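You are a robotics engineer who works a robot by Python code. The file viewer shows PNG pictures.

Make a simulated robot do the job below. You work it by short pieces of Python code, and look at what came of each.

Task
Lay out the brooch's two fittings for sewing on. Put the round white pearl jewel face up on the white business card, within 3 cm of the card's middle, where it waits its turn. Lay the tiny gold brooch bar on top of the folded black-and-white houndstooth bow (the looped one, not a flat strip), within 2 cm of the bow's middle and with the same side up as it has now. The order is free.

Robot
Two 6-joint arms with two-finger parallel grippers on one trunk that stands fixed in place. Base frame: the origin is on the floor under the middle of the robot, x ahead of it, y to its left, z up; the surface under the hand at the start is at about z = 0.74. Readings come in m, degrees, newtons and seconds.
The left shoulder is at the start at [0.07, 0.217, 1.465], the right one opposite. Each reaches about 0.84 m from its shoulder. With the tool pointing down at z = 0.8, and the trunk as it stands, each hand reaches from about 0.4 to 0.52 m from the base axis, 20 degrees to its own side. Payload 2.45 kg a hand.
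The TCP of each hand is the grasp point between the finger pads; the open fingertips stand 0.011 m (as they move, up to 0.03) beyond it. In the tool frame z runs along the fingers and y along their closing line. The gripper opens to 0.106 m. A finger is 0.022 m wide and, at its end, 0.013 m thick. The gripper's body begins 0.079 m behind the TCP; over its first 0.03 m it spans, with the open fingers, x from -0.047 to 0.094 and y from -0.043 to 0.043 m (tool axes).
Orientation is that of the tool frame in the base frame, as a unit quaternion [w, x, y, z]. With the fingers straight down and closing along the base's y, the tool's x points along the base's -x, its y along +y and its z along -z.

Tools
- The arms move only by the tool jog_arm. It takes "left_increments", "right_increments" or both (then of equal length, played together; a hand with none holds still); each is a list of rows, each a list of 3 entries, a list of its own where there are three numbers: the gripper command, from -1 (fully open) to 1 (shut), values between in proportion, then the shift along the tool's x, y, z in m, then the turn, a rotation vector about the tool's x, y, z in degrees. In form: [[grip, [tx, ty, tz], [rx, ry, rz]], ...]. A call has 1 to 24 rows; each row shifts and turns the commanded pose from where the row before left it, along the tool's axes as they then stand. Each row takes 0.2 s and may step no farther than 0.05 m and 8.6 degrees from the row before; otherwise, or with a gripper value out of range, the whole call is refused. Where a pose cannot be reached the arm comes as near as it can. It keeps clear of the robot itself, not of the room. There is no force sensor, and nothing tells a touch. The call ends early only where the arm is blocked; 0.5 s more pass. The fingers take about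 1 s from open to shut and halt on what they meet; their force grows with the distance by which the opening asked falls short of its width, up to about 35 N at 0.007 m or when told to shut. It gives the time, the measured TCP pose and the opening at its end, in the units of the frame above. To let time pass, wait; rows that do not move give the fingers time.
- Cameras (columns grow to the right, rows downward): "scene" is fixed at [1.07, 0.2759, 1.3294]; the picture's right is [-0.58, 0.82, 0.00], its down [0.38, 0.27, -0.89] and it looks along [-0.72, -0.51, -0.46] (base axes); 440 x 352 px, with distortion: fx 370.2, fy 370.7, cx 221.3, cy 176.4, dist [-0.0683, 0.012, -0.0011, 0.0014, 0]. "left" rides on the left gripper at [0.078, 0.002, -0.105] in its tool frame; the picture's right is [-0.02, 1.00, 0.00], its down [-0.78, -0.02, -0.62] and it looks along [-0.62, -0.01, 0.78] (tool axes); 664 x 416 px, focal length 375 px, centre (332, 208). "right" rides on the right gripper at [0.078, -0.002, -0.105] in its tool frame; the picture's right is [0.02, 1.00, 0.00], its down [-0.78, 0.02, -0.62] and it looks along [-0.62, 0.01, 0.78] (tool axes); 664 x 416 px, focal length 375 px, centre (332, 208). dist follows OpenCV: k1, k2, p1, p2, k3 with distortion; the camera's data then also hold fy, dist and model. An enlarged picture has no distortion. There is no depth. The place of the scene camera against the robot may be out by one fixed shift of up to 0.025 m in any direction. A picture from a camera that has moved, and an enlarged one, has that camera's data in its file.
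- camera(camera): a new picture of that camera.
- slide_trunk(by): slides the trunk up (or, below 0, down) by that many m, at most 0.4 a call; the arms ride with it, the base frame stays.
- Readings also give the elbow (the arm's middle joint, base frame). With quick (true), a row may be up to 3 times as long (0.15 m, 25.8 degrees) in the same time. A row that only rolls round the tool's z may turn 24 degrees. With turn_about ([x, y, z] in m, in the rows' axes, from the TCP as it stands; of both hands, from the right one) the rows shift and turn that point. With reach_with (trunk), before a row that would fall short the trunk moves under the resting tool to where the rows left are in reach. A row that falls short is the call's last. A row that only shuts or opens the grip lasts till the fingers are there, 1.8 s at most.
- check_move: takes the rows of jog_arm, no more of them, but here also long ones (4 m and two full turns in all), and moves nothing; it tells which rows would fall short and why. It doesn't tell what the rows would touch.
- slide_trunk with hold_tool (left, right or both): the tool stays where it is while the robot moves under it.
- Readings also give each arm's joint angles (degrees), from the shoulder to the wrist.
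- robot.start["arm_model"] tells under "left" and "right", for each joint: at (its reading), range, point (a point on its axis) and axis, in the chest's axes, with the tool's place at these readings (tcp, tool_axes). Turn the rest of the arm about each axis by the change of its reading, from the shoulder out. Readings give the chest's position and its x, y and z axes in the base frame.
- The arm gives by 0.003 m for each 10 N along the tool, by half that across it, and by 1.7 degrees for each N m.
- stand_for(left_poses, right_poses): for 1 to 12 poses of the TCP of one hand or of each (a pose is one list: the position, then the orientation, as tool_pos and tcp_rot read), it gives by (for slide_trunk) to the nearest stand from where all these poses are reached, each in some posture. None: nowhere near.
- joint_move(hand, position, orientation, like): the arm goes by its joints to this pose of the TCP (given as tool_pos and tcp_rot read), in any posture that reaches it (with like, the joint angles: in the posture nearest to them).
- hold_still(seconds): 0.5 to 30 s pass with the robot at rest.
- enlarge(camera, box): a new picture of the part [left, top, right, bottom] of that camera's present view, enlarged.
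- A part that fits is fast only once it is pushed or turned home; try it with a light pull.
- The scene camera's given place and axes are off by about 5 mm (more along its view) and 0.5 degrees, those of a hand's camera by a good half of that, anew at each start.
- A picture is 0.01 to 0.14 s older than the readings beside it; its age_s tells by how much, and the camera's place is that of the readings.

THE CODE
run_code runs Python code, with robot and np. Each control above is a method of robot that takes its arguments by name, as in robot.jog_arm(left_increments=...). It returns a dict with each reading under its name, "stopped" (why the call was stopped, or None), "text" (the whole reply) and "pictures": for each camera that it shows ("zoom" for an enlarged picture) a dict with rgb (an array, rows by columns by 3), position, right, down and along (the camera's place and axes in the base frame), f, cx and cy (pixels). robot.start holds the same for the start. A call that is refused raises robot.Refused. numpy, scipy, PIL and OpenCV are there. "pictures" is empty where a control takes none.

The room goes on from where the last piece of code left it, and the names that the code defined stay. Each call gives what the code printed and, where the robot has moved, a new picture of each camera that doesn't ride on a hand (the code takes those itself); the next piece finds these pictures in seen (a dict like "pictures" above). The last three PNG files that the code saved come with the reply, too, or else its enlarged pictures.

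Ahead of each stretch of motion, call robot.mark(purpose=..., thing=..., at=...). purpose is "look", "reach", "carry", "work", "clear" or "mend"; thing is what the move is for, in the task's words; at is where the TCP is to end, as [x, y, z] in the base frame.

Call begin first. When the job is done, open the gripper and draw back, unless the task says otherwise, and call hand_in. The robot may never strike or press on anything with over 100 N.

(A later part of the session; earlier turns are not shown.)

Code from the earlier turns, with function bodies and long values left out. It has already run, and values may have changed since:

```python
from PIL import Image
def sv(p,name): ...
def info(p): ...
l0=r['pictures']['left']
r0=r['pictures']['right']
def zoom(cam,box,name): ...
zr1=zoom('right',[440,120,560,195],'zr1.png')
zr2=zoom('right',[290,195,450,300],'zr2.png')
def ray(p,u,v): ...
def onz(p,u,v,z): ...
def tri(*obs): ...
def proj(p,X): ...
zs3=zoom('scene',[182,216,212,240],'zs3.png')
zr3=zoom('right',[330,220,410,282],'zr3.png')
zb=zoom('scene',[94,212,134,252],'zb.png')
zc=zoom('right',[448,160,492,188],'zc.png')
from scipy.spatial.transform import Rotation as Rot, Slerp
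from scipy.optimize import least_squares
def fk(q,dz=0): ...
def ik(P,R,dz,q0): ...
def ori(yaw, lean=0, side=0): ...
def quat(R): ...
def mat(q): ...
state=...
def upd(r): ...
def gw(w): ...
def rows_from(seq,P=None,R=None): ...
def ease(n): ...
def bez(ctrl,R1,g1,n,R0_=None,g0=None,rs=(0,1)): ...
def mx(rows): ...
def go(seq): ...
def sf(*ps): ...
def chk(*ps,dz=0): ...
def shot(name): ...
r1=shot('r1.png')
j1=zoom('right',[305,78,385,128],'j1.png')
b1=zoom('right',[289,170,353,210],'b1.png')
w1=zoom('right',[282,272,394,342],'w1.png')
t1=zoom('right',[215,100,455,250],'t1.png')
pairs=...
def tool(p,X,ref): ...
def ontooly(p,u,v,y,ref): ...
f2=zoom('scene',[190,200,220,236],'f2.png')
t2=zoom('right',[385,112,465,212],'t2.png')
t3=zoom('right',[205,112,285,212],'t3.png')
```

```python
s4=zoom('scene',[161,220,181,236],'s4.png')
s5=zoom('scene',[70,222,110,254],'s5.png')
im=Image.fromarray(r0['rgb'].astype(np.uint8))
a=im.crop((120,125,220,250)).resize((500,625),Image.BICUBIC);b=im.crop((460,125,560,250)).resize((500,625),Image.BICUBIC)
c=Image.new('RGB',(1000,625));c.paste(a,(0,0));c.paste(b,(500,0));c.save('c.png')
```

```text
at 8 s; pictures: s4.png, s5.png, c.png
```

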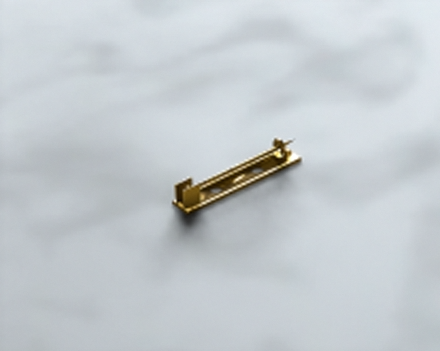

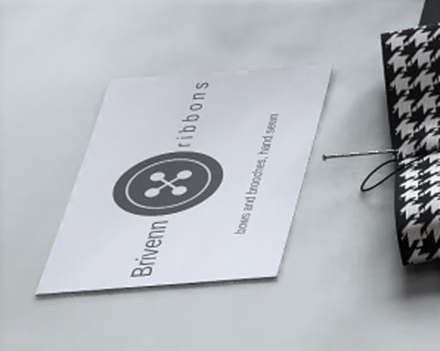

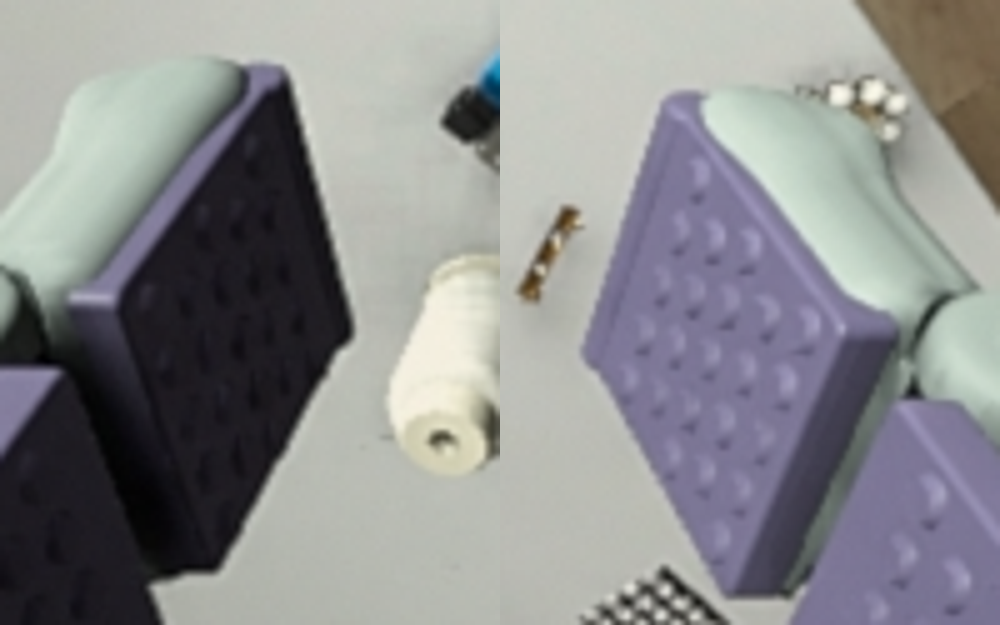

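```python
ref0={'P':np.array(robot.start['right_tool_pos']),'R':mat(robot.start['right_tcp_rot'])}
for u,v,y in [(176.6,138.2,-1),(190.8,192,-1),(493,144.4,1),(476.6,196,1)]:
    print((u,v),ontooly(r0,u,v,y*0.053,ref0))
# observations: name -> list of (viewkey,pic,u,v)
OBS={}
def add(n,*o): OBS.setdefault(n,[]).extend(o)
for n,(a,b) in pairs.items(): add(n,(0,)+a,(1,)+b)
add('c1',(0,zr2,177,206),('s',s5,335,64)); add('c2',('s',s5,276,277)); add('c3',('s',s5,36,294)); add('c4',('s',s5,107,79)); add('logo',('s',s5,168,183)); add('pinhead',('s',s5,324,158))
add('cornB',('s',s4,301,159)); add('cornD',('s',s4,187,213),(1,b1,479,294))
add('ring2',('s',zs3,241,226),(1,j1,543,138))
add('pearl3',('s',zs3,262,171)); add('pearl4',('s',zs3,246,190)); add('pearl2',('s',zs3,247,154)); add('pearl',('s',zs3,217,145))
add('lab3',(0,zr2,116,42),('s',zb,233,22));add('lab4',(0,zr2,85,65),('s',zb,191,25))
PLANE={'c1':0.0003,'c2':0.0003,'c3':0.0003,'c4':0.0003,'logo':0.0003,'lab1':0.0003,'lab2':0.0003,'lab3':0.0003,'lab4':0.0003,'hole1':0.0005,'hole2':0.0005,'cornA':0.0006,'cornB':0.0006,'cornD':0.0006}
def corr(p,c,c2=None):
    # c: shift (3) and turn (3) in the camera's own axes; c2: the same in base axes
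    A=np.array([p['right'],p['down'],p['along']]).T
    U,_,Vt=np.linalg.svd(A);A=U@Vt
    pos=np.array(p['position'])+A@c[:3];A=A@Rot.from_rotvec(c[3:]).as_matrix()
    if c2 is not None: pos=pos+c2[:3];A=Rot.from_rotvec(c2[3:]).as_matrix()@A
    q=dict(p);q.update(position=pos,right=A[:,0],down=A[:,1],along=A[:,2]);return q
CAL={}
def ba(verbose=True):
    names=list(OBS);vs=sorted({o[0] for n in names for o in OBS[n] if o[0]!='s'})
    X0=np.array([tri(*[o[1:] for o in OBS[n]])[0] for n in names])
    def unpack(x):
        return x[:6],x[6:12],x[12],{v:x[13+6*i:19+6*i] for i,v in enumerate(vs)},x[13+6*len(vs):].reshape(-1,3)
    def f(x,pr=False):
        ch,cs,zt,cv,X=unpack(x);res=[];cache={}
        for n,Xi in zip(names,X):
            e=[]
            for v,p,u,w in OBS[n]:
                if id(p) not in cache: cache[id(p)]=corr(p,cs) if v=='s' else corr(p,ch,cv[v])
                d=(proj(cache[id(p)],Xi)-[u,w])/(p['f']/375)/0.3;res+=list(d);e.append((v,(d*0.3).round(2).tolist()))
            if n in PLANE: res.append((Xi[2]-zt-PLANE[n])/0.0002)
            if pr: print(n,Xi.round(4),e)
        res+=list(ch[:3]/0.002)+list(ch[3:]/np.radians(0.25))+list(cs[:3]/0.015)+list(cs[3:]/np.radians(0.5))
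        for v in vs: res+=list(cv[v][:3]/0.0003)+list(cv[v][3:]/np.radians(0.07))
        return np.array(res)
    x0=np.r_[np.zeros(12),0.738,np.zeros(6*len(vs)),X0.ravel()]
    s=least_squares(f,x0,x_scale=0.001,loss='soft_l1',f_scale=2)
    if verbose:f(s.x,True)
    ch,cs,zt,cv,X=unpack(s.x);sd=np.sqrt(np.diag(np.linalg.inv(s.jac.T@s.jac)))
    print('hand',ch[:3].round(4),np.degrees(ch[3:]).round(2),'sd',sd[:3].round(4),np.degrees(sd[3:6]).round(2),'scene',cs[:3].round(4),np.degrees(cs[3:]).round(2),'table',round(zt,4),round(sd[12],4))
    CAL.update(ch=ch,cs=cs,zt=zt,cv=cv,X=dict(zip(names,X)))
ba()
H=lambda p,v=None:corr(p,CAL['ch'],CAL['cv'].get(v))
S=lambda p:corr(p,CAL['cs'])
for u,v,y in [(176.6,138.2,-1),(190.8,192,-1),(493,144.4,1),(476.6,196,1)]:
    print((u,v),ontooly(H(r0),u,v,y*0.053,ref0))
for p,u,v,y in [(t3,432,22,-1),(t3,450,233,-1),(t2,237,35,1),(t2,207,240,1)]:
    print((u,v),ontooly(H(p),u,v,y*0.0249,r1))
for u,v in [(157,186),(240,195)]: print('scene tip',ontooly(S(f2),u,v,0.0249+0.011,r1))
for u,v in [(137,66),(175,71)]: print('scene far tip',ontooly(S(f2),u,v,-0.0249,r1))
```

```text
(176.6, 138.2) [ 0.0149 -0.053   0.01  ]
(190.8, 192) [-0.008  -0.053   0.0102]
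(493, 144.4) [0.0183 0.053  0.0038]
(476.6, 196) [-0.0025  0.053   0.0035]
hole1 [ 0.4835 -0.3144  0.7387] [(0, [-0.03, -0.01]), (1, [0.01, -0.02])]
hole2 [ 0.4924 -0.3163  0.7387] [(0, [-0.04, 0.0]), (1, [0.01, -0.03])]
cornA [ 0.4752 -0.3151  0.7388] [(0, [-0.01, 0.09]), (1, [-0.03, -0.04])]
cornB [ 0.4761 -0.3102  0.7387] [(0, [0.12, 0.1]), (1, [-0.06, 0.06]), ('s', [0.04, -0.05])]
ear1 [ 0.4996 -0.319   0.7432] [(0, [0.0, 0.0]), (1, [-0.0, -0.0])]
ear2 [ 0.5001 -0.3166  0.7432] [(0, [-0.0, -0.0]), (1, [0.0, 0.0])]
c2 [ 0.6685 -0.4167  0.7385] [(0, [0.05, 0.07]), (1, [-0.03, 0.04]), ('s', [0.03, -0.05])]
c3 [ 0.7065 -0.4571  0.7385] [(0, [0.05, 0.14]), (1, [-0.09, -0.17]), ('s', [-0.06, 0.04])]
c4 [ 0.6441 -0.5164  0.7386] [(0, [-0.32, 0.1]), (1, [0.09, -0.34]), ('s', [0.23, 0.23])]
logo [ 0.6613 -0.4687  0.7384] [(0, [0.16, -0.08]), (1, [-0.04, 0.23]), ('s', [-0.07, -0.04])]
lab1 [ 0.5755 -0.459   0.7384] [(0, [0.11, -0.12]), (1, [-0.01, 0.26])]
lab2 [ 0.5843 -0.4688  0.7385] [(0, [-0.03, 0.03]), (1, [0.0, -0.07])]
ring [ 0.4446 -0.2697  0.7389] [(0, [0.0, -0.06]), (1, [0.02, 0.02])]
pinhead [ 0.6378 -0.4364  0.7467] [(0, [-0.07, -0.02]), (1, [0.09, -0.05]), ('s', [0.0, -0.2])]
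pearl [ 0.4439 -0.2634  0.7433] [(0, [0.0, -0.02]), (1, [0.01, 0.0]), ('s', [-0.02, -0.0])]
pearl2 [ 0.4428 -0.2569  0.7434] [(0, [-0.01, 0.07]), (1, [-0.02, -0.02]), ('s', [0.02, -0.01])]
pearl3 [ 0.4454 -0.251   0.7434] [(0, [-0.01, -0.03]), (1, [0.01, 0.01]), ('s', [0.06, -0.0])]
pearl4 [ 0.452  -0.2502  0.7434] [(0, [0.02, 0.02]), (1, [-0.0, -0.02]), ('s', [-0.11, -0.03])]
c1 [ 0.6062 -0.4754  0.7386] [(0, [0.01, -0.2]), ('s', [-0.18, 0.29])]
cornD [ 0.5007 -0.3155  0.7388] [('s', [-0.02, -0.03]), (1, [0.0, -0.01])]
ring2 [ 0.4566 -0.247   0.7389] [('s', [0.1, 0.07]), (1, [-0.01, 0.02])]
lab3 [ 0.5357 -0.4957  0.7385] [(0, [0.02, 0.01]), ('s', [-0.02, -0.08])]
lab4 [ 0.5451 -0.5056  0.7385] [(0, [0.01, 0.03]), ('s', [0.01, -0.09])]
hand [-0.0016  0.0014  0.001 ] [-0.01  0.03  0.29] sd [0.0016 0.002  0.002 ] [0.12 0.17 0.18] scene [-0.0083  0.0011 -0.0166] [-0.08 -0.23 -0.55] table 0.7382 0.0026
(176.6, 138.2) [ 0.015 -0.053  0.007]
(190.8, 192) [-0.0071 -0.053   0.007 ]
(493, 144.4) [0.0149 0.053  0.0063]
(476.6, 196) [-0.0066  0.053   0.0062]
(432, 22) [ 0.0184 -0.0249  0.0162]
(450, 233) [-0.0021 -0.0249  0.0155]
(237, 35) [0.0113 0.0249 0.0303]
(207, 240) [-0.0115  0.0249  0.0303]
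scene tip [-0.0084  0.0359  0.0256]
scene tip [0.0144 0.0359 0.0258]
scene far tip [-0.0088 -0.0249  0.0257]
scene far tip [ 0.0022 -0.0249  0.026 ]
at 8 s; pictures: none, as the robot has not moved
```

```python
r=robot.camera(camera='right');print(r['text']);print([k for k in r]);p=r['pictures']['right'];print(info(p))
print(info(j1));print(info(t2))
print(np.abs(p['rgb'].astype(float)-r1['rgb']).mean())
def camtool(p,ref): 
    A=np.array([p['right'],p['down'],p['along']]).T
    return tool(p,p['position'],ref).round(4),(ref['R'].T@A).T.round(4)
print(camtool(r0,ref0));print(camtool(r1,r1))
refl={'P':np.array(robot.start['left_tool_pos']),'R':mat(robot.start['left_tcp_rot'])};print(camtool(l0,refl))
```

```text
taken
['stopped', 'text', 'taken', 'pictures']
{'position': array([ 0.365 , -0.1814,  0.9032]), 'right': array([7.048e-01, 7.094e-01, 1.000e-04]), 'down': array([ 0.4513, -0.4486,  0.7714]), 'along': array([ 0.5472, -0.5436, -0.6364]), 'f': 375.4, 'cx': 332.0, 'cy': 208.0, 'age_s': 0.04}
{'position': array([ 0.365 , -0.1814,  0.9032]), 'right': array([7.048e-01, 7.094e-01, 1.000e-04]), 'down': array([ 0.4513, -0.4486,  0.7714]), 'along': array([ 0.5472, -0.5436, -0.6364]), 'f': 3116.2, 'cx': 224.1, 'cy': 1079.5, 'age_s': 0.04}
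{'position': array([ 0.365 , -0.1814,  0.9032]), 'right': array([7.048e-01, 7.094e-01, 1.000e-04]), 'down': array([ 0.4513, -0.4486,  0.7714]), 'along': array([ 0.5472, -0.5436, -0.6364]), 'f': 1561.9, 'cx': -54.9, 'cy': 399.4, 'age_s': 0.04}
5.35450093643806
(array([ 0.0772, -0.0012, -0.1056]), array([[ 2.280e-02,  9.998e-01, -5.000e-04],
       [-7.837e-01,  1.760e-02, -6.210e-01],
       [-6.208e-01,  1.440e-02,  7.839e-01]]))
(array([ 0.0776, -0.0031, -0.1062]), array([[ 0.0235,  0.9997, -0.0015],
       [-0.7815,  0.0174, -0.6237],
       [-0.6234,  0.0158,  0.7817]]))
(array([ 0.0801, -0.0003, -0.1061]), array([[-2.310e-02,  9.998e-01, -6.000e-04],
       [-7.825e-01, -1.850e-02, -6.223e-01],
       [-6.221e-01, -1.380e-02,  7.828e-01]]))
at 8 s; pictures: none, as the robot has not moved
```

```python
AN=np.array([[0.023,0.9997,-0.001],[-0.7826,0.0175,-0.6223],[-0.622,0.015,0.7828]]).T
U,_,Vt=np.linalg.svd(AN);AN=U@Vt
CN=np.array([0.078,-0.002,-0.105])
def nomcam(p):
    q=dict(p);q.update(position=CN,right=AN[:,0],down=AN[:,1],along=AN[:,2]);return q
I0={'P':np.zeros(3),'R':np.eye(3)}
FT=[(0.106,[(r0,176.6,138.2),(r0,190.8,192),(r0,493,144.4),(r0,476.6,196)]),(0.0498,[(t3,432,22),(t3,450,233),(t2,237,35),(t2,207,240)])]
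def tips(obs,w,e=0):
    out=[]
    for a,b in ((0,2),(1,3)):
        o,d1=ray(corr(nomcam(obs[a][0]),CAL['ch']),*obs[a][1:]);o,d2=ray(corr(nomcam(obs[b][0]),CAL['ch']),*obs[b][1:])
        d1=d1/np.hypot(d1[0],d1[2]);d2=d2/np.hypot(d2[0],d2[2]);s=(w+2*e)/(d2[1]-d1[1])
        out.append(((o+s*d1).round(4),(o+s*d2).round(4)))
    return out
for e in (0,0.0005,0.001,0.002):
    for w,obs in FT: print(e,w,tips(obs,w,e))
pe=np.array([onz(H(j1,1),u,v,0.7434) for u,v in [(205,219),(269,142),(372,108),(458,167),(490,248),(485,326),(410,374),(311,358),(226,306)]])
rad=np.array([2.85,2.85,2.85,2.85,2.4,2.4,2.4,2.4,2.4])*1e-3
JC=pe.mean(0);print('jewel centre',JC.round(4))
for ang in range(0,180,8):
    d=np.array([np.cos(np.radians(ang)),np.sin(np.radians(ang)),0]);s=(pe-JC)@d
    rg=[(CAL['X'][k]-JC)@d for k in('ring','ring2')]
    print(ang,(np.sort(s+rad)[-2:]*1e3).round(1),(np.sort(s-rad)[:2]*1e3).round(1),(np.array(rg)*1e3).round(1))
print('edge',onz(H(r1,1),332,74,CAL['zt']),onz(H(r1,1),100,73,CAL['zt']))
```

```text
0 0.106 [(array([ 0.0158, -0.0536,  0.0073]), array([0.0154, 0.0524, 0.0071])), (array([-0.0062, -0.0535,  0.0071]), array([-0.0063,  0.0525,  0.007 ]))]
0 0.0498 [(array([ 0.0152, -0.0253,  0.0256]), array([0.0149, 0.0245, 0.0254])), (array([-0.0068, -0.0253,  0.0252]), array([-0.0068,  0.0245,  0.0252]))]
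0.0005 0.106 [(array([ 0.0152, -0.0541,  0.0084]), array([0.0148, 0.0529, 0.0081])), (array([-0.007 , -0.054 ,  0.0082]), array([-0.0071,  0.053 ,  0.0081]))]
0.0005 0.0498 [(array([ 0.014 , -0.0257,  0.0282]), array([0.0137, 0.0251, 0.0281])), (array([-0.0085, -0.0258,  0.0278]), array([-0.0085,  0.025 ,  0.0278]))]
0.001 0.106 [(array([ 0.0146, -0.0545,  0.0094]), array([0.0142, 0.0535, 0.0092])), (array([-0.0077, -0.0545,  0.0092]), array([-0.0078,  0.0535,  0.0091]))]
0.001 0.0498 [(array([ 0.0128, -0.0262,  0.0308]), array([0.0124, 0.0256, 0.0307])), (array([-0.0101, -0.0262,  0.0304]), array([-0.0101,  0.0256,  0.0304]))]
0.002 0.106 [(array([ 0.0135, -0.0555,  0.0115]), array([0.0131, 0.0545, 0.0113])), (array([-0.0093, -0.0554,  0.0113]), array([-0.0094,  0.0546,  0.0113]))]
0.002 0.0498 [(array([ 0.0103, -0.027 ,  0.0361]), array([0.01  , 0.0268, 0.0359])), (array([-0.0135, -0.0271,  0.0357]), array([-0.0135,  0.0267,  0.0357]))]
jewel centre [ 0.4522 -0.2585  0.7434]
0 [11.4 12. ] [-12.3 -11.2] [-7.6  4.4]
8 [10.8 12.2] [-12.  -11.8] [-9.1  5.9]
16 [10.  12.1] [-12.2 -11.5] [-10.4   7.4]
24 [ 9.8 11.9] [-12.5 -10.8] [-11.5   8.7]
32 [10.1 11.5] [-12.5 -10. ] [-12.4   9.8]
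40 [10.3 10.9] [-12.4 -10.1] [-13.1  10.7]
48 [10.2 10.4] [-12.1 -10.7] [-13.5  11.4]
56 [ 9.6 10.3] [-11.6 -11.1] [-13.6  11.9]
64 [10.1 10.2] [-11.3 -10.9] [-13.5  12.2]
72 [ 9.7 10.7] [-11.4 -10.1] [-13.1  12.2]
80 [ 9.1 11. ] [-11.3  -9.2] [-12.4  12. ]
88 [10.  11.1] [-11.   -9.8] [-11.5  11.6]
96 [10.9 11.1] [-10.6 -10.3] [-10.4  10.9]
104 [11.  11.7] [-10.6 -10. ] [-9.1 10. ]
112 [10.6 12.3] [-10.8  -9.5] [-7.6  8.9]
120 [10.1 12.7] [-10.8 -10.3] [-5.9  7.7]
128 [ 9.9 12.9] [-11.1 -10.6] [-4.2  6.3]
136 [10.7 12.9] [-11.6 -10.3] [-2.4  4.8]
144 [11.4 12.7] [-12.   -9.8] [-0.5  3.2]
152 [11.9 12.3] [-12.2 -10. ] [1.4 1.5]
160 [11.8 12.2] [-12.2 -10.8] [ 3.3 -0.2]
168 [11.  12.4] [-12.  -11.4] [ 5.1 -1.9]
176 [10.8 12.4] [-11.8 -11.7] [ 6.8 -3.6]
edge [ 0.43509546 -0.25293334  0.73820253] [ 0.35572428 -0.33121982  0.73820253]
at 8 s; pictures: none, as the robot has not moved
```

```python
FOBS=[(r0,176.6,138.2,[0.011,-0.053,'o']),(r0,190.8,192,[-0.011,-0.053,'o']),(r0,493,144.4,[0.011,0.053,'o']),(r0,476.6,196,[-0.011,0.053,'o']),
(t3,432,22,[0.011,-0.0249,'h']),(t3,450,233,[-0.011,-0.0249,'h']),(t2,237,35,[0.011,0.0249,'h']),(t2,207,240,[-0.011,0.0249,'h'])]
def ba(verbose=False):
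    names=list(OBS);vs=sorted({o[0] for n in names for o in OBS[n] if o[0]!='s'});ks=sorted({o[3][2] for o in FOBS})
    X0=np.array([tri(*[o[1:] for o in OBS[n]])[0] for n in names]);nv=13+6*len(vs)
    def unpack(x):
        return x[:6],x[6:12],x[12],{v:x[13+6*i:19+6*i] for i,v in enumerate(vs)},dict(zip(ks,x[nv:nv+len(ks)])),x[nv+len(ks):].reshape(-1,3)
    def f(x,pr=False):
        ch,cs,zt,cv,tz,X=unpack(x);res=[];cache={}
        for n,Xi in zip(names,X):
            e=[]
            for v,p,u,w in OBS[n]:
                if id(p) not in cache: cache[id(p)]=corr(p,cs) if v=='s' else corr(p,ch,cv[v])
                d=(proj(cache[id(p)],Xi)-[u,w])/(p['f']/375)/0.25;res+=list(d);e.append((v,(d*0.25).round(2).tolist()))
            if n in PLANE: res.append((Xi[2]-zt-PLANE[n])/0.0002)
            if pr: print(n,Xi.round(4),e)
        for p,u,w,(a,b,k) in FOBS:
            d=(proj(corr(nomcam(p),ch),[a,b,tz[k]])-[u,w])/(p['f']/375)/0.7;res+=list(d)
            if pr: print('fing',k,(d*.7).round(2))
        res.append((tz['o']-0.011)/0.0005)
        res+=list(ch[:3]/[0.003,0.003,0.006])+list(ch[3:]/np.radians(0.3))+list(cs[:3]/0.015)+list(cs[3:]/np.radians(0.5))
        for v in vs: res+=list(cv[v][:3]/0.0007)+list(cv[v][3:]/np.radians(0.12))
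        return np.array(res)
    x0=np.r_[np.zeros(12),0.738,np.zeros(6*len(vs)),[0.02]*len(ks),X0.ravel()]
    s=least_squares(f,x0,x_scale=0.001,loss='soft_l1',f_scale=2)
    if verbose:f(s.x,True)
    ch,cs,zt,cv,tz,X=unpack(s.x);sd=np.sqrt(np.diag(np.linalg.inv(s.jac.T@s.jac)))
    print('hand',ch[:3].round(4),np.degrees(ch[3:]).round(2),'sd',sd[:3].round(4),np.degrees(sd[3:6]).round(2),'scene',cs[:3].round(4),np.degrees(cs[3:]).round(2),'table',round(zt,4),round(sd[12],4),'tips',{k:round(v,4) for k,v in tz.items()})
    print({v:(c[:3].round(4).tolist(),np.degrees(c[3:]).round(2).tolist()) for v,c in cv.items()})
    CAL.update(ch=ch,cs=cs,zt=zt,cv=cv,tz=tz,X=dict(zip(names,X)))
ba(True)
def pose_of(p,v=None):
    q=corr(p,np.zeros(6),CAL['cv'].get(v));A=np.array([q['right'],q['down'],q['along']]).T;R=A@AN.T
    return q['position']-R@CN,R
print(pose_of(r1,1))
pe=np.array([onz(H(j1,1),u,v,CAL['X']['pearl'][2]) for u,v in [(205,219),(269,142),(372,108),(458,167),(490,248),(485,326),(410,374),(311,358),(226,306)]]);JC=pe.mean(0);print(JC)
```

```text
hole1 [ 0.4859 -0.316   0.7383] [(0, [-0.04, -0.01]), (1, [0.02, -0.02])]
hole2 [ 0.4947 -0.3179  0.7384] [(0, [-0.05, -0.02]), (1, [0.02, -0.03])]
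cornA [ 0.4778 -0.3168  0.7384] [(0, [-0.03, 0.09]), (1, [-0.02, -0.06])]
cornB [ 0.4786 -0.3119  0.7383] [(0, [0.09, 0.09]), (1, [-0.05, 0.04]), ('s', [0.05, -0.02])]
ear1 [ 0.5019 -0.3206  0.7427] [(0, [-0.0, -0.03]), (1, [0.01, 0.01])]
ear2 [ 0.5024 -0.3182  0.7428] [(0, [-0.0, -0.04]), (1, [0.01, 0.02])]
c2 [ 0.6694 -0.4171  0.738 ] [(0, [0.05, 0.02]), (1, [-0.01, 0.11]), ('s', [0.06, -0.05])]
c3 [ 0.7072 -0.4571  0.7381] [(0, [0.06, 0.1]), (1, [-0.08, -0.1]), ('s', [-0.06, 0.02])]
c4 [ 0.6455 -0.5159  0.7383] [(0, [-0.29, 0.11]), (1, [0.08, -0.34]), ('s', [0.22, 0.2])]
logo [ 0.6624 -0.4687  0.738 ] [(0, [0.16, -0.11]), (1, [-0.04, 0.25]), ('s', [-0.08, -0.04])]
lab1 [ 0.5775 -0.4591  0.738 ] [(0, [0.1, -0.11]), (1, [-0.01, 0.24])]
lab2 [ 0.5862 -0.4688  0.7381] [(0, [-0.02, 0.05]), (1, [-0.01, -0.08])]
ring [ 0.4474 -0.2719  0.7386] [(0, [0.0, -0.03]), (1, [0.01, 0.01])]
pinhead [ 0.6391 -0.4367  0.7462] [(0, [-0.08, -0.06]), (1, [0.1, -0.02]), ('s', [0.02, -0.18])]
pearl [ 0.4467 -0.2657  0.743 ] [(0, [0.01, 0.01]), (1, [-0.0, -0.0]), ('s', [-0.03, 0.0])]
pearl2 [ 0.4455 -0.2592  0.7431] [(0, [-0.01, 0.09]), (1, [-0.02, -0.03]), ('s', [0.0, -0.01])]
pearl3 [ 0.4481 -0.2534  0.7431] [(0, [-0.01, -0.02]), (1, [0.01, 0.01]), ('s', [0.04, -0.01])]
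pearl4 [ 0.4546 -0.2526  0.7431] [(0, [0.02, 0.01]), (1, [0.0, -0.02]), ('s', [-0.12, -0.04])]
c1 [ 0.6078 -0.4754  0.7382] [(0, [0.01, -0.19]), ('s', [-0.18, 0.28])]
cornD [ 0.503  -0.3172  0.7384] [('s', [0.0, -0.01]), (1, [0.0, 0.0])]
ring2 [ 0.4592 -0.2495  0.7386] [('s', [0.08, 0.06]), (1, [-0.01, 0.02])]
lab3 [ 0.538  -0.4955  0.7381] [(0, [0.01, 0.01]), ('s', [-0.01, -0.08])]
lab4 [ 0.5473 -0.5053  0.7381] [(0, [0.01, 0.03]), ('s', [0.02, -0.09])]
fing o [0.43 0.38]
fing o [0.28 0.01]
fing o [ 0.23 -0.32]
fing o [-0.36  0.34]
fing h [-0.64  0.13]
fing h [-0.41 -0.16]
fing h [ 0.3  -0.53]
fing h [0.08 0.14]
hand [-0.0012  0.0025  0.0067] [-0.06  0.04  0.16] sd [0.0004 0.0004 0.0005] [0.12 0.16 0.1 ] scene [-0.0121  0.0025 -0.0082] [-0.11 -0.25 -0.64] table 0.7378 0.0014 tips {'h': np.float64(0.0284), 'o': np.float64(0.011)}
{0: ([0.0003, -0.0, 0.0], [0.02, -0.04, -0.07]), 1: ([-0.0003, 0.0, -0.0], [0.02, 0.01, 0.01])}
(array([ 0.43437535, -0.25041022,  0.8166462 ]), array([[-0.67762873,  0.72062993,  0.14666905],
       [ 0.70554387,  0.69330809, -0.14673696],
       [-0.20742989,  0.00404827, -0.97824151]]))
[ 0.454864   -0.26077812  0.74303704]
at 8 s; pictures: none, as the robot has not moved
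```

```python
state['P'],state['R']=pose_of(r1,1)
RG=ori(-82,12)
def tcp_for(R,centre,xoff,zlow,tip=0.030):
    # the thing's centre is to lie at tool x=xoff; the lowest fingertip corner at height zlow
    z=zlow-min(R[2,0]*0.011,-R[2,0]*0.011)-R[2,2]*tip
    k=(centre[2]-z-R[2,0]*xoff)/R[2,2]
    return np.array(centre)-R[:,0]*xoff-R[:,2]*k
GJ=tcp_for(RG,JC,0.002,CAL['zt']+0.0008);print(GJ)
PJ=GJ+[0,0,0.015]
seq=bez([state['P'],PJ+[0,0,0.015],PJ],RG,gw(0.042),7)
rows=rows_from(seq);print(mx(rows));c=robot.check_move(right_increments=rows)['text'];print(c)
if 'every row' in c:
    robot.mark(purpose='reach',thing='round white pearl jewel',at=[float(x) for x in GJ])
    r=go(seq);r2=shot('r2.png');print(pose_of(r2),PJ)
    uv=proj(H(r2),JC);print(uv)
    j2=zoom('right',[int(uv[0]-80),int(uv[1]-50),int(uv[0]+80),int(uv[1]+50)],'j2.png')
```

```text
[ 0.45434355 -0.25707493  0.77024984]
(np.float64(0.0076), np.float64(6.76))
every row is in reach
t 10.1 stopped None P [ 0.4537 -0.2584  0.7853] zaxis [ 0.0246 -0.2083 -0.9778] yaxis [ 0.9902  0.1399 -0.0049] w 0.0417 q [7.8, -0.8, 0.0, 106.6, -13.9, -112.4, 76.5] elbow [0.14, -0.2117, 0.8937] chest [0.0029, -0.0, 1.1832]
{'position': array([ 0.4392, -0.161 ,  0.8719]), 'right': array([ 0.9866,  0.1626, -0.0092]), 'down': array([ 0.1106, -0.6276,  0.7706]), 'along': array([ 0.1195, -0.7614, -0.6372]), 'f': 375.4, 'cx': 332.0, 'cy': 208.0, 'age_s': 0.043, 'P': array([ 0.4537, -0.2584,  0.7853]), 'R': array([[-0.1378223 ,  0.99015226,  0.02456635],
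       [ 0.96800536,  0.13990782, -0.20830609],
       [-0.20969177, -0.00492887, -0.97775512]])}
(array([ 0.45446089, -0.25785776,  0.78530509]), array([[-0.13820347,  0.99011744,  0.02381702],
       [ 0.96854291,  0.14013853, -0.20563517],
       [-0.20694065, -0.00535169, -0.97833886]])) [ 0.45434355 -0.25707493  0.78524984]
[335.45073905 115.8403962 ]
at 10 s; pictures: scene, r2.png, j2.png
```

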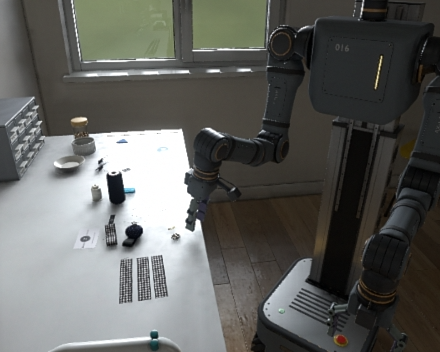

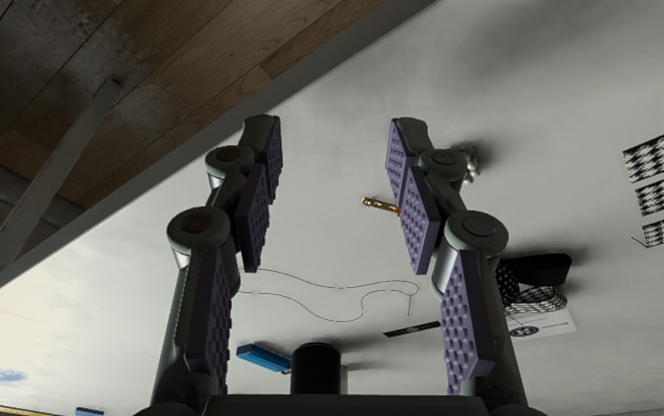

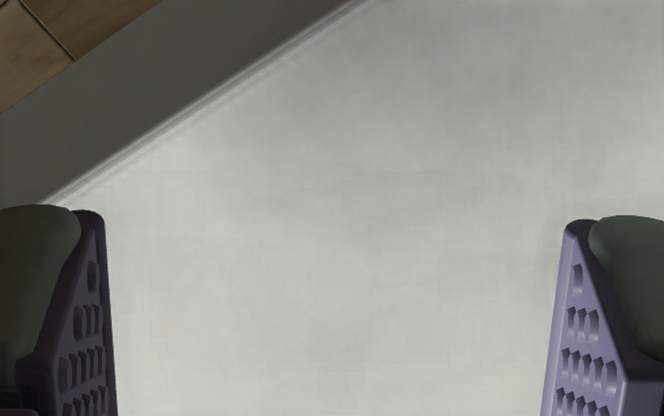

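```python
print(r['text'])
s6=zoom('scene',[155,215,205,255],'s6.png')
j3=zoom('right',[350,130,510,230],'j3.png')
s7=zoom('scene',[60,150,230,310],'s7.png')
print('bar expected',proj(H(j3),CAL['X']['cornA']),proj(H(j3),CAL['X']['cornB']),proj(H(j3),CAL['X']['hole1']),proj(H(j3),CAL['X']['hole2']))
for rw in rows: print(np.round(rw[0],3),np.round(rw[1],4),np.round(rw[2],2))
q=[1.8, 0.7, 0.0, 119.8, -8.4, -112.7, 42.2]
for p,rr,g in seq:
    q,e=ik(p,rr,-0.283,q);print(p.round(3),q.round(0),round(e,4))
```

```text
time_s: 10.1
left_tool_pos: [0.5309, 0.2161, 0.7128]
left_tcp_rot: [-0.001, -0.001, 1.0, 0.0]
left_width: 0.1062
left_joint angles: [21.4, 0.0, 0.0, 76.7, -0.1, -98.0, 0.0]
left_elbow: [0.2073, 0.2146, 0.9139]
right_tool_pos: [0.4537, -0.2584, 0.7853]
right_tcp_rot: [0.078, 0.652, 0.751, -0.071]
right_width: 0.0417
right_joint angles: [7.8, -0.8, 0.0, 106.6, -13.9, -112.4, 76.5]
right_elbow: [0.14, -0.2117, 0.8937]
right joints allow a turn about the tool's z of: [90.0, -240.0]
trunk travel left (down, up): [-0.652, 0.288]
chest position: [0.0029, -0.0, 1.1832]
chest axes: [[1.0, 0.0, -0.0028], [0.0, 1.0, 0.0], [0.0028, 0.0, 1.0]]
bar expected [ 41.18163715 296.55761053] [ 56.13987033 272.34679671] [103.8730714  299.19167281] [165.87282996 315.79880911]
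0.073 [-0.0024  0.0016  0.0034] [ 0.66 -0.01  3.02]
0.102 [-0.0033  0.0026  0.0054] [ 1.1  -0.01  5.01]
0.136 [-0.0029  0.003   0.0064] [ 1.36 -0.02  6.21]
0.173 [-0.0016  0.0026  0.0064] [ 1.45 -0.02  6.6 ]
0.208 [-0.0004  0.0018  0.0057] [ 1.36 -0.02  6.21]
0.208 [0.0004 0.0008 0.0044] [ 1.1  -0.01  5.01]
0.208 [0.0005 0.0001 0.0025] [ 0.66 -0.01  3.02]
[ 0.438 -0.252  0.814] [   3.    0.    0.  118.   -9. -113.   45.] 0.0
[ 0.442 -0.253  0.809] [   4.   -0.    0.  116.  -10. -112.   50.] 0.0
[ 0.447 -0.255  0.804] [   5.   -0.    0.  113.  -12. -112.   56.] 0.0
[ 0.451 -0.256  0.798] [   6.   -1.    0.  111.  -13. -112.   62.] 0.0
[ 0.453 -0.257  0.792] [   7.   -1.    0.  109.  -13. -112.   68.] 0.0
[ 0.454 -0.257  0.788] [   8.   -1.    0.  107.  -14. -112.   74.] 0.0
[ 0.454 -0.257  0.785] [   8.   -1.    0.  106.  -14. -112.   77.] 0.0
at 10 s; pictures: s6.png, j3.png, s7.png
```

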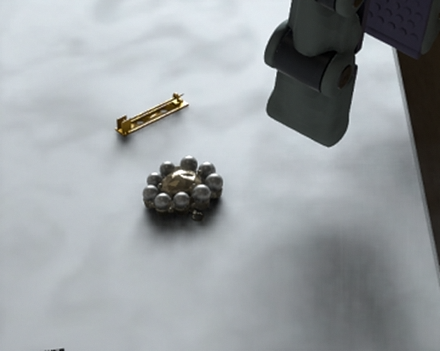

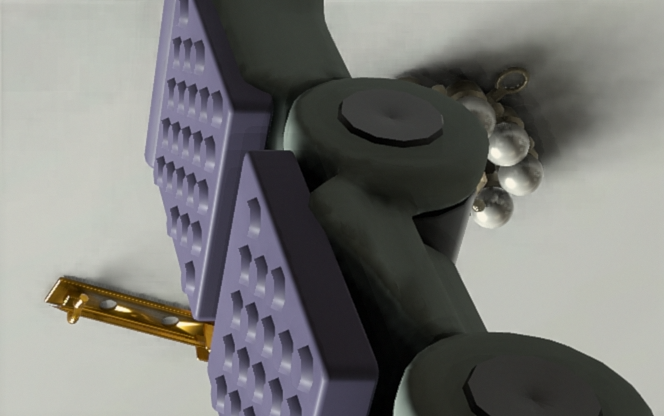

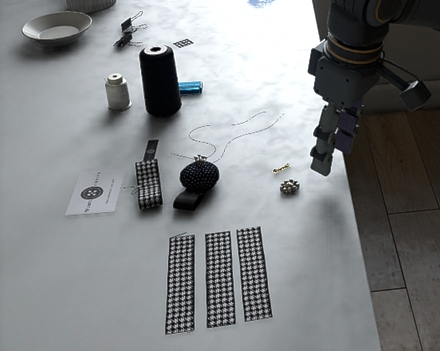

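```python
s8=zoom('scene',[165,228,185,244],'s8.png')
j4=zoom('right',[440,138,504,188],'j4.png')
w2=zoom('right',[480,245,600,345],'w2.png')
add('cornA',(2,j3,44,302));add('cornB',(2,j3,60,277));add('hole1',(2,j3,108,304));add('hole2',(2,j3,171,321))
zp=CAL['X']['pearl'][2]
pe2=np.array([onz(S(s6),u,v,zp) for u,v in [(189,163),(206,170),(214,181),(201,192),(181,199),(162,201),(150,192),(153,178),(168,169)]]);print(pe2.round(4),pe2.mean(0))
print([onz(H(j3),u,v,zp).round(4) for u,v in [(508,143),(520,174),(492,207)]], onz(H(j3),511,82,CAL['zt']+.0007),onz(S(s6),197,215,CAL['zt']+.0007))
```

```text
[[ 0.5062 -0.2869  0.743 ]
 [ 0.5058 -0.2803  0.743 ]
 [ 0.5085 -0.2747  0.743 ]
 [ 0.5149 -0.2742  0.743 ]
 [ 0.521  -0.2767  0.743 ]
 [ 0.5251 -0.2806  0.743 ]
 [ 0.5239 -0.2865  0.743 ]
 [ 0.5183 -0.2905  0.743 ]
 [ 0.5122 -0.2899  0.743 ]] [ 0.51509623 -0.2822807   0.74303704]
[array([ 0.5219, -0.277 ,  0.743 ]), array([ 0.5254, -0.2814,  0.743 ]), array([ 0.5247, -0.287 ,  0.743 ])] [ 0.52105705 -0.27213757  0.73851839] [ 0.51968115 -0.27182013  0.73851839]
at 10 s; pictures: s8.png, j4.png, w2.png
```

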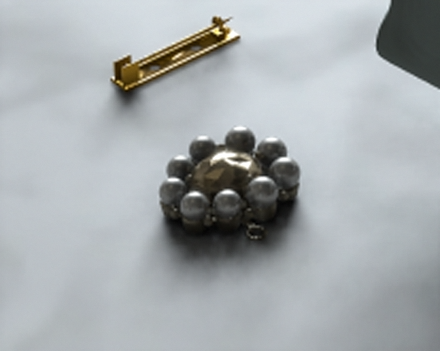

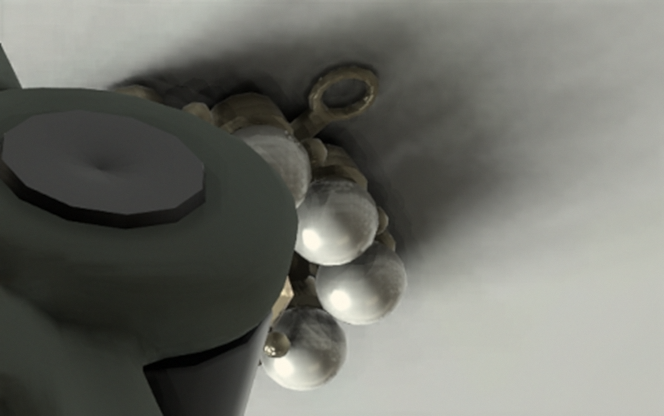

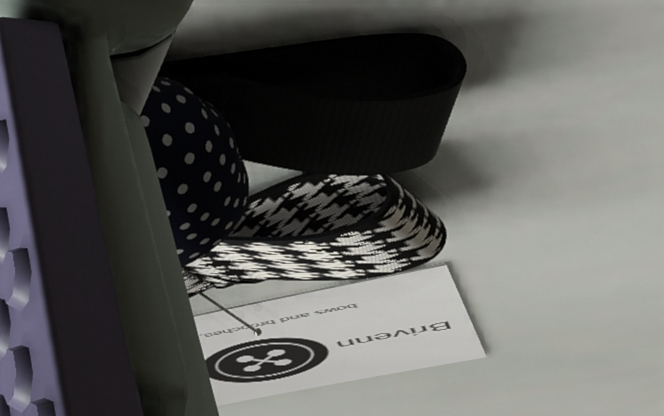

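```python
add('c2',(2,w2,447,264));add('c3',(2,w2,486,357));add('pinhead',(2,w2,258,331));add('logo',(2,w2,267,360))
add('n_ring2',(2,j4,343,94),('s',s8,255,232));add('n_p5',(2,j4,334,222),('s',s8,228,204));add('n_p6',(2,j4,361,282),('s',s8,196,205));add('n_p7',(2,j4,304,348),('s',s8,173,190))
ba(True)
zp=CAL['X']['pearl'][2]
pe2=np.array([onz(S(s8),u,v,zp) for u,v in [(239,140),(271,151),(285,171),(263,190),(228,204),(196,205),(173,190),(180,168),(202,149)]]);JC=pe2.mean(0)
JC=JC+np.mean([CAL['X'][k]-pe2[i] for k,i in (('n_p5',4),('n_p6',5),('n_p7',6))],0)*[1,1,0];print(JC)
state['P'],state['R']=pose_of(r2,2)
GJ=tcp_for(RG,JC,0.002,CAL['zt']+0.0008);print(GJ)
PJ=GJ+[0,0,0.015]
seq=bez([state['P'],(state['P']+PJ)/2+[0,0,0.018],PJ],RG,gw(0.042),5)
rows=rows_from(seq);print(mx(rows));c=robot.check_move(right_increments=rows)['text'];print(c)
if 'every row' in c:
    robot.mark(purpose='reach',thing='round white pearl jewel',at=[float(x) for x in GJ])
    r=go(seq);r3=shot('r3.png');print(pose_of(r3),PJ)
    uv=proj(H(r3),JC);print(uv)
    j5=zoom('right',[int(uv[0]-80),int(uv[1]-40),int(uv[0]+80),int(uv[1]+60)],'j5.png')
```

```text
hole1 [ 0.486  -0.316   0.7388] [(0, [-0.03, -0.01]), (1, [0.02, -0.02]), (2, [-0.01, 0.01])]
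hole2 [ 0.495  -0.3179  0.7388] [(0, [-0.08, 0.03]), (1, [0.09, 0.05]), (2, [-0.1, -0.05])]
cornA [ 0.4778 -0.3168  0.7389] [(0, [0.01, 0.05]), (1, [-0.16, -0.06]), (2, [0.11, -0.05])]
cornB [ 0.4787 -0.3119  0.7388] [(0, [0.11, 0.08]), (1, [-0.06, 0.0]), ('s', [0.07, -0.01]), (2, [0.02, 0.05])]
ear1 [ 0.5021 -0.3206  0.7432] [(0, [-0.0, -0.04]), (1, [0.01, 0.02])]
ear2 [ 0.5025 -0.3182  0.7432] [(0, [-0.0, -0.05]), (1, [0.02, 0.02])]
c2 [ 0.6697 -0.4171  0.7385] [(0, [0.02, 0.07]), (1, [0.04, 0.2]), ('s', [0.03, -0.05]), (2, [-0.07, -0.11])]
c3 [ 0.7072 -0.4571  0.7387] [(0, [-0.03, 0.02]), (1, [-0.3, -0.06]), ('s', [-0.02, -0.07]), (2, [0.18, -0.18])]
c4 [ 0.6457 -0.5158  0.7387] [(0, [-0.27, 0.12]), (1, [0.06, -0.35]), ('s', [0.2, 0.2])]
logo [ 0.6629 -0.4685  0.7384] [(0, [0.23, -0.05]), (1, [0.16, 0.21]), ('s', [-0.12, 0.04]), (2, [-0.18, 0.17])]
lab1 [ 0.5777 -0.459   0.7385] [(0, [0.11, -0.08]), (1, [-0.02, 0.23])]
lab2 [ 0.5864 -0.4687  0.7386] [(0, [-0.01, 0.08]), (1, [-0.02, -0.08])]
ring [ 0.4475 -0.2719  0.7391] [(0, [0.0, -0.02]), (1, [0.01, 0.01])]
pinhead [ 0.6394 -0.4366  0.7464] [(0, [-0.1, -0.12]), (1, [0.15, -0.17]), ('s', [0.01, -0.1]), (2, [0.0, 0.16])]
pearl [ 0.4468 -0.2657  0.7435] [(0, [0.01, 0.01]), (1, [-0.0, -0.01]), ('s', [-0.03, 0.0])]
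pearl2 [ 0.4456 -0.2593  0.7435] [(0, [-0.01, 0.09]), (1, [-0.02, -0.03]), ('s', [0.0, -0.01])]
pearl3 [ 0.4482 -0.2535  0.7436] [(0, [-0.01, -0.02]), (1, [0.01, 0.01]), ('s', [0.04, -0.01])]
pearl4 [ 0.4547 -0.2526  0.7435] [(0, [0.02, -0.0]), (1, [0.0, -0.02]), ('s', [-0.12, -0.04])]
c1 [ 0.608  -0.4752  0.7387] [(0, [0.01, -0.19]), ('s', [-0.18, 0.27])]
cornD [ 0.5031 -0.3171  0.7389] [('s', [0.03, -0.01]), (1, [0.0, 0.01])]
ring2 [ 0.4593 -0.2496  0.739 ] [('s', [0.08, 0.05]), (1, [-0.01, 0.02])]
lab3 [ 0.5381 -0.4954  0.7385] [(0, [0.01, 0.02]), ('s', [-0.0, -0.09])]
lab4 [ 0.5475 -0.5052  0.7385] [(0, [0.01, 0.04]), ('s', [0.03, -0.11])]
n_ring2 [ 0.5202 -0.2713  0.739 ] [(2, [-0.0, 0.01]), ('s', [0.04, 0.04])]
n_p5 [ 0.5211 -0.2766  0.7434] [(2, [0.0, -0.01]), ('s', [-0.05, -0.07])]
n_p6 [ 0.5247 -0.2807  0.7434] [(2, [0.0, -0.01]), ('s', [-0.04, -0.05])]
n_p7 [ 0.5239 -0.2864  0.7433] [(2, [-0.0, 0.01]), ('s', [0.03, 0.04])]
fing o [0.42 0.35]
fing o [ 0.28 -0.03]
fing o [ 0.25 -0.28]
fing o [-0.36  0.37]
fing h [-0.65  0.12]
fing h [-0.42 -0.18]
fing h [ 0.33 -0.52]
fing h [0.09 0.14]
hand [-0.0012  0.0024  0.0067] [-0.1   0.03  0.15] sd [0.0004 0.0004 0.0005] [0.11 0.15 0.09] scene [-0.013   0.0019 -0.0087] [-0.12 -0.21 -0.67] table 0.7383 0.0011 tips {'h': np.float64(0.0284), 'o': np.float64(0.011)}
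{0: ([0.0003, 0.0001, 0.0001], [0.04, -0.05, -0.07]), 1: ([-0.0002, -0.0002, 0.0002], [0.03, 0.01, 0.05]), 2: ([-0.0002, 0.0001, -0.0003], [-0.0, 0.04, -0.04])}
[ 0.51509874 -0.28231048  0.74347727]
[ 0.5145782  -0.27860662  0.77069329]
(np.float64(0.0168), np.float64(0.09))
every row is in reach
t 11.8 stopped None P [ 0.5134 -0.2782  0.7847] zaxis [ 0.0345 -0.2119 -0.9767] yaxis [0.9902 0.1396 0.0047] w 0.0417 q [18.4, 3.0, 0.0, 92.8, -9.8, -108.7, 77.7] elbow [0.1916, -0.2322, 0.9098] chest [0.0031, -0.0001, 1.1832]
{'position': array([ 0.4982, -0.1814,  0.8716]), 'right': array([ 0.9869,  0.1612, -0.0012]), 'down': array([ 0.103 , -0.6253,  0.7736]), 'along': array([ 0.124 , -0.7636, -0.6337]), 'f': 375.4, 'cx': 332.0, 'cy': 208.0, 'age_s': 0.028, 'P': array([ 0.5134, -0.2782,  0.7847]), 'R': array([[-0.13536899,  0.99019268,  0.03454977],
       [ 0.96726758,  0.13962816, -0.21189007],
       [-0.21463612,  0.00473553, -0.97668261]])}
(array([ 0.51407612, -0.27855728,  0.78545238]), array([[-0.13504052,  0.9903225 ,  0.03202207],
       [ 0.9680603 ,  0.13875704, -0.20881987],
       [-0.2112423 ,  0.00280015, -0.97742972]])) [ 0.5145782  -0.27860662  0.78569329]
[335.80540358 117.69315632]
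at 12 s; pictures: scene, r3.png, j5.png
```

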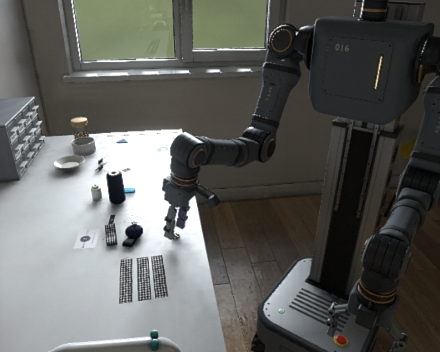

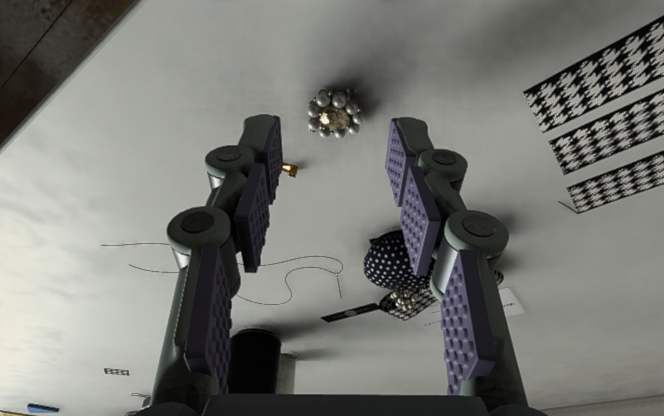

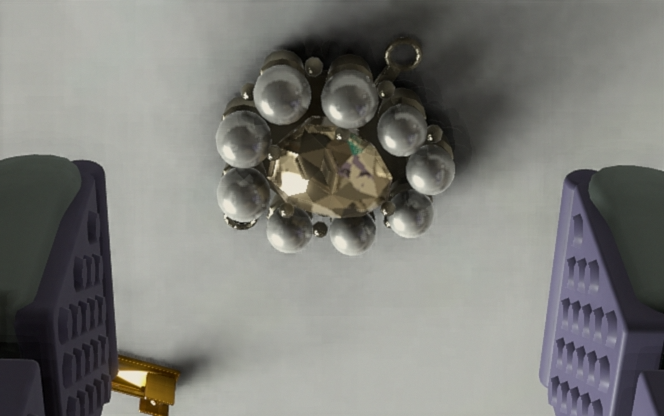

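```python
add('n_ring2',(3,j5,403,53));add('n_p5',(3,j5,401,131));add('n_p6',(3,j5,430,170));add('n_p7',(3,j5,409,214));add('cornD',(3,j5,179,371))
ba()
zp=CAL['X']['n_p5'][2]
pe3=np.array([onz(H(j5,3),u,v,zp) for u,v in [(242,194),(243,138),(282,95),(349,97),(401,131),(430,170),(409,214),(352,233),(289,231)]]);JC=pe3.mean(0);print(JC)
state['P'],state['R']=pose_of(r3,3)
GJ=tcp_for(RG,JC,0.002,CAL['zt']+0.0008);print(state['P'],GJ)
seq=bez([state['P'],GJ],RG,gw(0.042),3)
robot.mark(purpose='reach',thing='round white pearl jewel',at=[float(x) for x in GJ])
seq+= [(GJ,RG,gw(0.018))]
r=go(seq);r4=shot('r4.png');print(pose_of(r4),GJ)
j6=zoom('right',[275,100,395,175],'j6.png')
s9=zoom('scene',[160,218,190,242],'s9.png')
```

```text
hand [-0.0012  0.0024  0.0067] [-0.09  0.03  0.15] sd [0.0004 0.0004 0.0005] [0.11 0.15 0.09] scene [-0.0134  0.0018 -0.0081] [-0.12 -0.18 -0.66] table 0.7383 0.001 tips {'h': np.float64(0.0284), 'o': np.float64(0.011)}
{0: ([0.0003, 0.0001, 0.0001], [0.04, -0.04, -0.08]), 1: ([-0.0002, -0.0002, 0.0001], [0.02, 0.01, 0.03]), 2: ([-0.0003, -0.0001, -0.0003], [0.02, 0.03, -0.05]), 3: ([0.0002, 0.0002, 0.0001], [-0.02, 0.0, 0.04])}
[ 0.51515026 -0.28215059  0.74355808]
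[ 0.51436242 -0.27843292  0.7855487 ] [ 0.51463069 -0.27845367  0.77074114]
t 14.0 stopped None P [ 0.5136 -0.2784  0.7712] zaxis [ 0.0285 -0.2039 -0.9786] yaxis [ 9.901e-01  1.404e-01 -4.000e-04] w 0.0243 q [18.2, 3.1, 0.0, 90.6, -9.3, -106.6, 78.2] elbow [0.1903, -0.2335, 0.9108] chest [0.0019, 0.0004, 1.1823]
{'position': array([ 0.5004, -0.181 ,  0.8596]), 'right': array([ 0.987 ,  0.1609, -0.0036]), 'down': array([ 0.1052, -0.6277,  0.7714]), 'along': array([ 0.122 , -0.7617, -0.6364]), 'f': 375.4, 'cx': 332.0, 'cy': 208.0, 'age_s': 0.047, 'P': array([ 0.5136, -0.2784,  0.7712]), 'R': array([[-1.37462706e-01,  9.90097148e-01,  2.84893275e-02],
       [ 9.68877180e-01,  1.40383252e-01, -2.03886127e-01],
       [-2.05866497e-01, -4.24079303e-04, -9.78579994e-01]])}
(array([ 0.51599847, -0.2778973 ,  0.77310954]), array([[-1.35428307e-01,  9.90360039e-01,  2.90889299e-02],
       [ 9.68732700e-01,  1.38516788e-01, -2.05839876e-01],
       [-2.07884893e-01,  3.02851600e-04, -9.78153250e-01]])) [ 0.51463069 -0.27845367  0.77074114]
at 14 s; pictures: scene, r4.png, j6.png, s9.png
```

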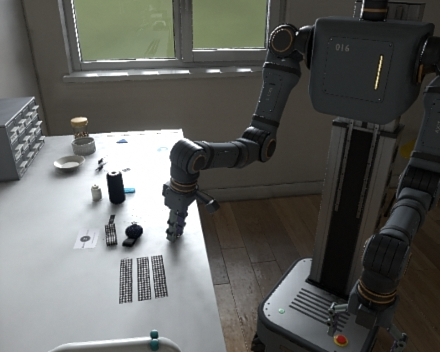

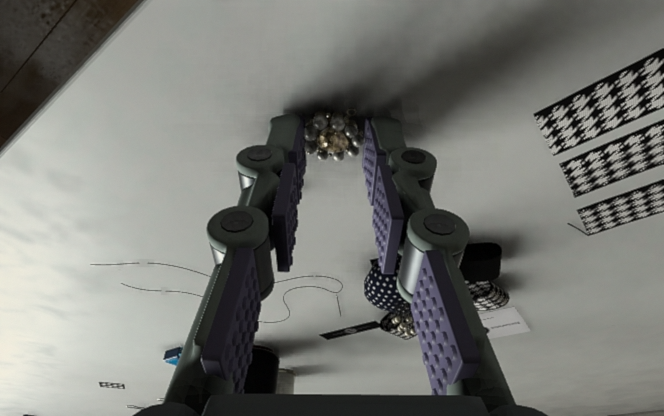

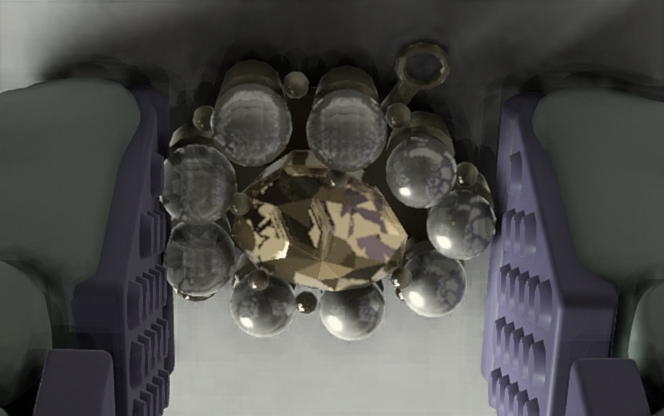

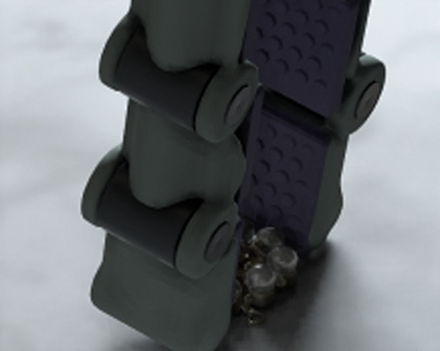

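```python
add('n_ring2',(4,j6,422,66));add('n_p5',(4,j6,421,172));add('n_p6',(4,j6,461,225));add('n_p7',(4,j6,434,285))
w3=zoom('right',[460,285,560,348],'w3.png')
st3=zoom('right',[520,40,664,240],'st3.png')
print('pins',tri((H(zr2,0),500,222),(H(w1,1),359,251),),tri((H(zr2,0),524,190),(H(w1,1),381,200)),tri((H(zr2,0),480,203),(H(w1,1),316,227)))
CC=np.mean([CAL['X'][k] for k in('c1','c2','c3','c4')],0);print('card',CC)
state['P'],state['R']=GJ.copy(),RG
RC=ori(-40,12)
for short in (0,0.005,0.01):
    GC=tcp_for(RC,CC+[0,0,0.0052]-short*np.array([0.92,-0.39,0]),0.002,CAL['zt']+0.0012)
    PC=GC+np.array([-0.004,0.003,0.02])
    seq=bez([GJ,GJ+[0,0,0.10],GC+[-0.03,0.03,0.13],PC],RC,state['g'],12,rs=(0.1,0.95))
    print(short,GC,mx(rows_from(seq)),robot.check_move(right_increments=rows_from(seq+[(GC,RC,state['g'])]))['text'])
    print(ik(GC,RC,-0.283,[50,20,0,40,0,-80,30]))
q=state['q']
for p,rr,g in seq:
    q,e=ik(p,rr,-0.283,q);print(p.round(3),q.round(0),round(e,4))
```

```text
pins (array([ 0.5729, -0.3777,  0.7792]), [0.0006, 0.0006]) (array([ 0.5669, -0.37  ,  0.7746]), [0.0017, 0.0017]) (array([ 0.5702, -0.3834,  0.7745]), [0.0001, 0.0001])
card [ 0.65734514 -0.46628881  0.73869096]
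0 [ 0.65447437 -0.46387995  0.77114114] (np.float64(0.0346), np.float64(5.42)) every row is in reach
(array([ 64.04957654,  20.53733207,   0.        ,  10.94789361,
         4.74474198, -65.22366695,  20.70807061]), np.float64(0.000530864606423125))
0.005 [ 0.64987437 -0.46192995  0.77114114] (np.float64(0.0339), np.float64(5.42)) every row is in reach
(array([ 56.69002881,  20.91702796,   0.        ,  23.948477  ,
         6.93310154, -71.36783249,  21.82472468]), np.float64(3.373953395668062e-09))
0.01 [ 0.64527437 -0.45997995  0.77114114] (np.float64(0.0332), np.float64(5.42)) every row is in reach
(array([ 53.07138327,  21.19780017,   0.        ,  30.1639327 ,
         7.99902935, -74.13739779,  22.565024  ]), np.float64(1.790938410541945e-08))
[ 0.515 -0.279  0.783] [  19.    3.    0.   91.   -9. -108.   78.] 0.0
[ 0.518 -0.283  0.8  ] [  21.    4.    0.   92.   -9. -111.   77.] 0.0
[ 0.524 -0.293  0.82 ] [  22.    6.    0.   93.   -7. -112.   73.] 0.0
[ 0.535 -0.309  0.838] [  25.    9.    0.   92.   -3. -113.   68.] 0.0
[ 0.55  -0.331  0.852] [  28.   13.    0.   89.    1. -113.   62.] 0.0
[ 0.568 -0.358  0.86 ] [  32.   16.    0.   84.    4. -110.   56.] 0.0
[ 0.587 -0.385  0.86 ] [  35.   19.    0.   78.    7. -106.   49.] 0.0
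[ 0.605 -0.41   0.853] [  39.   21.    0.   70.    9. -101.   42.] 0.0
[ 0.62  -0.43   0.839] [ 42.  22.   0.  61.  10. -95.  35.] 0.0
[ 0.631 -0.444  0.822] [ 45.  22.   0.  53.  10. -89.  29.] 0.0
[ 0.638 -0.453  0.804] [ 47.  22.   0.  45.  10. -84.  25.] 0.0
[ 0.641 -0.457  0.791] [ 49.  22.   0.  40.   9. -80.  24.] 0.0
at 14 s; pictures: scene, w3.png, st3.png
```

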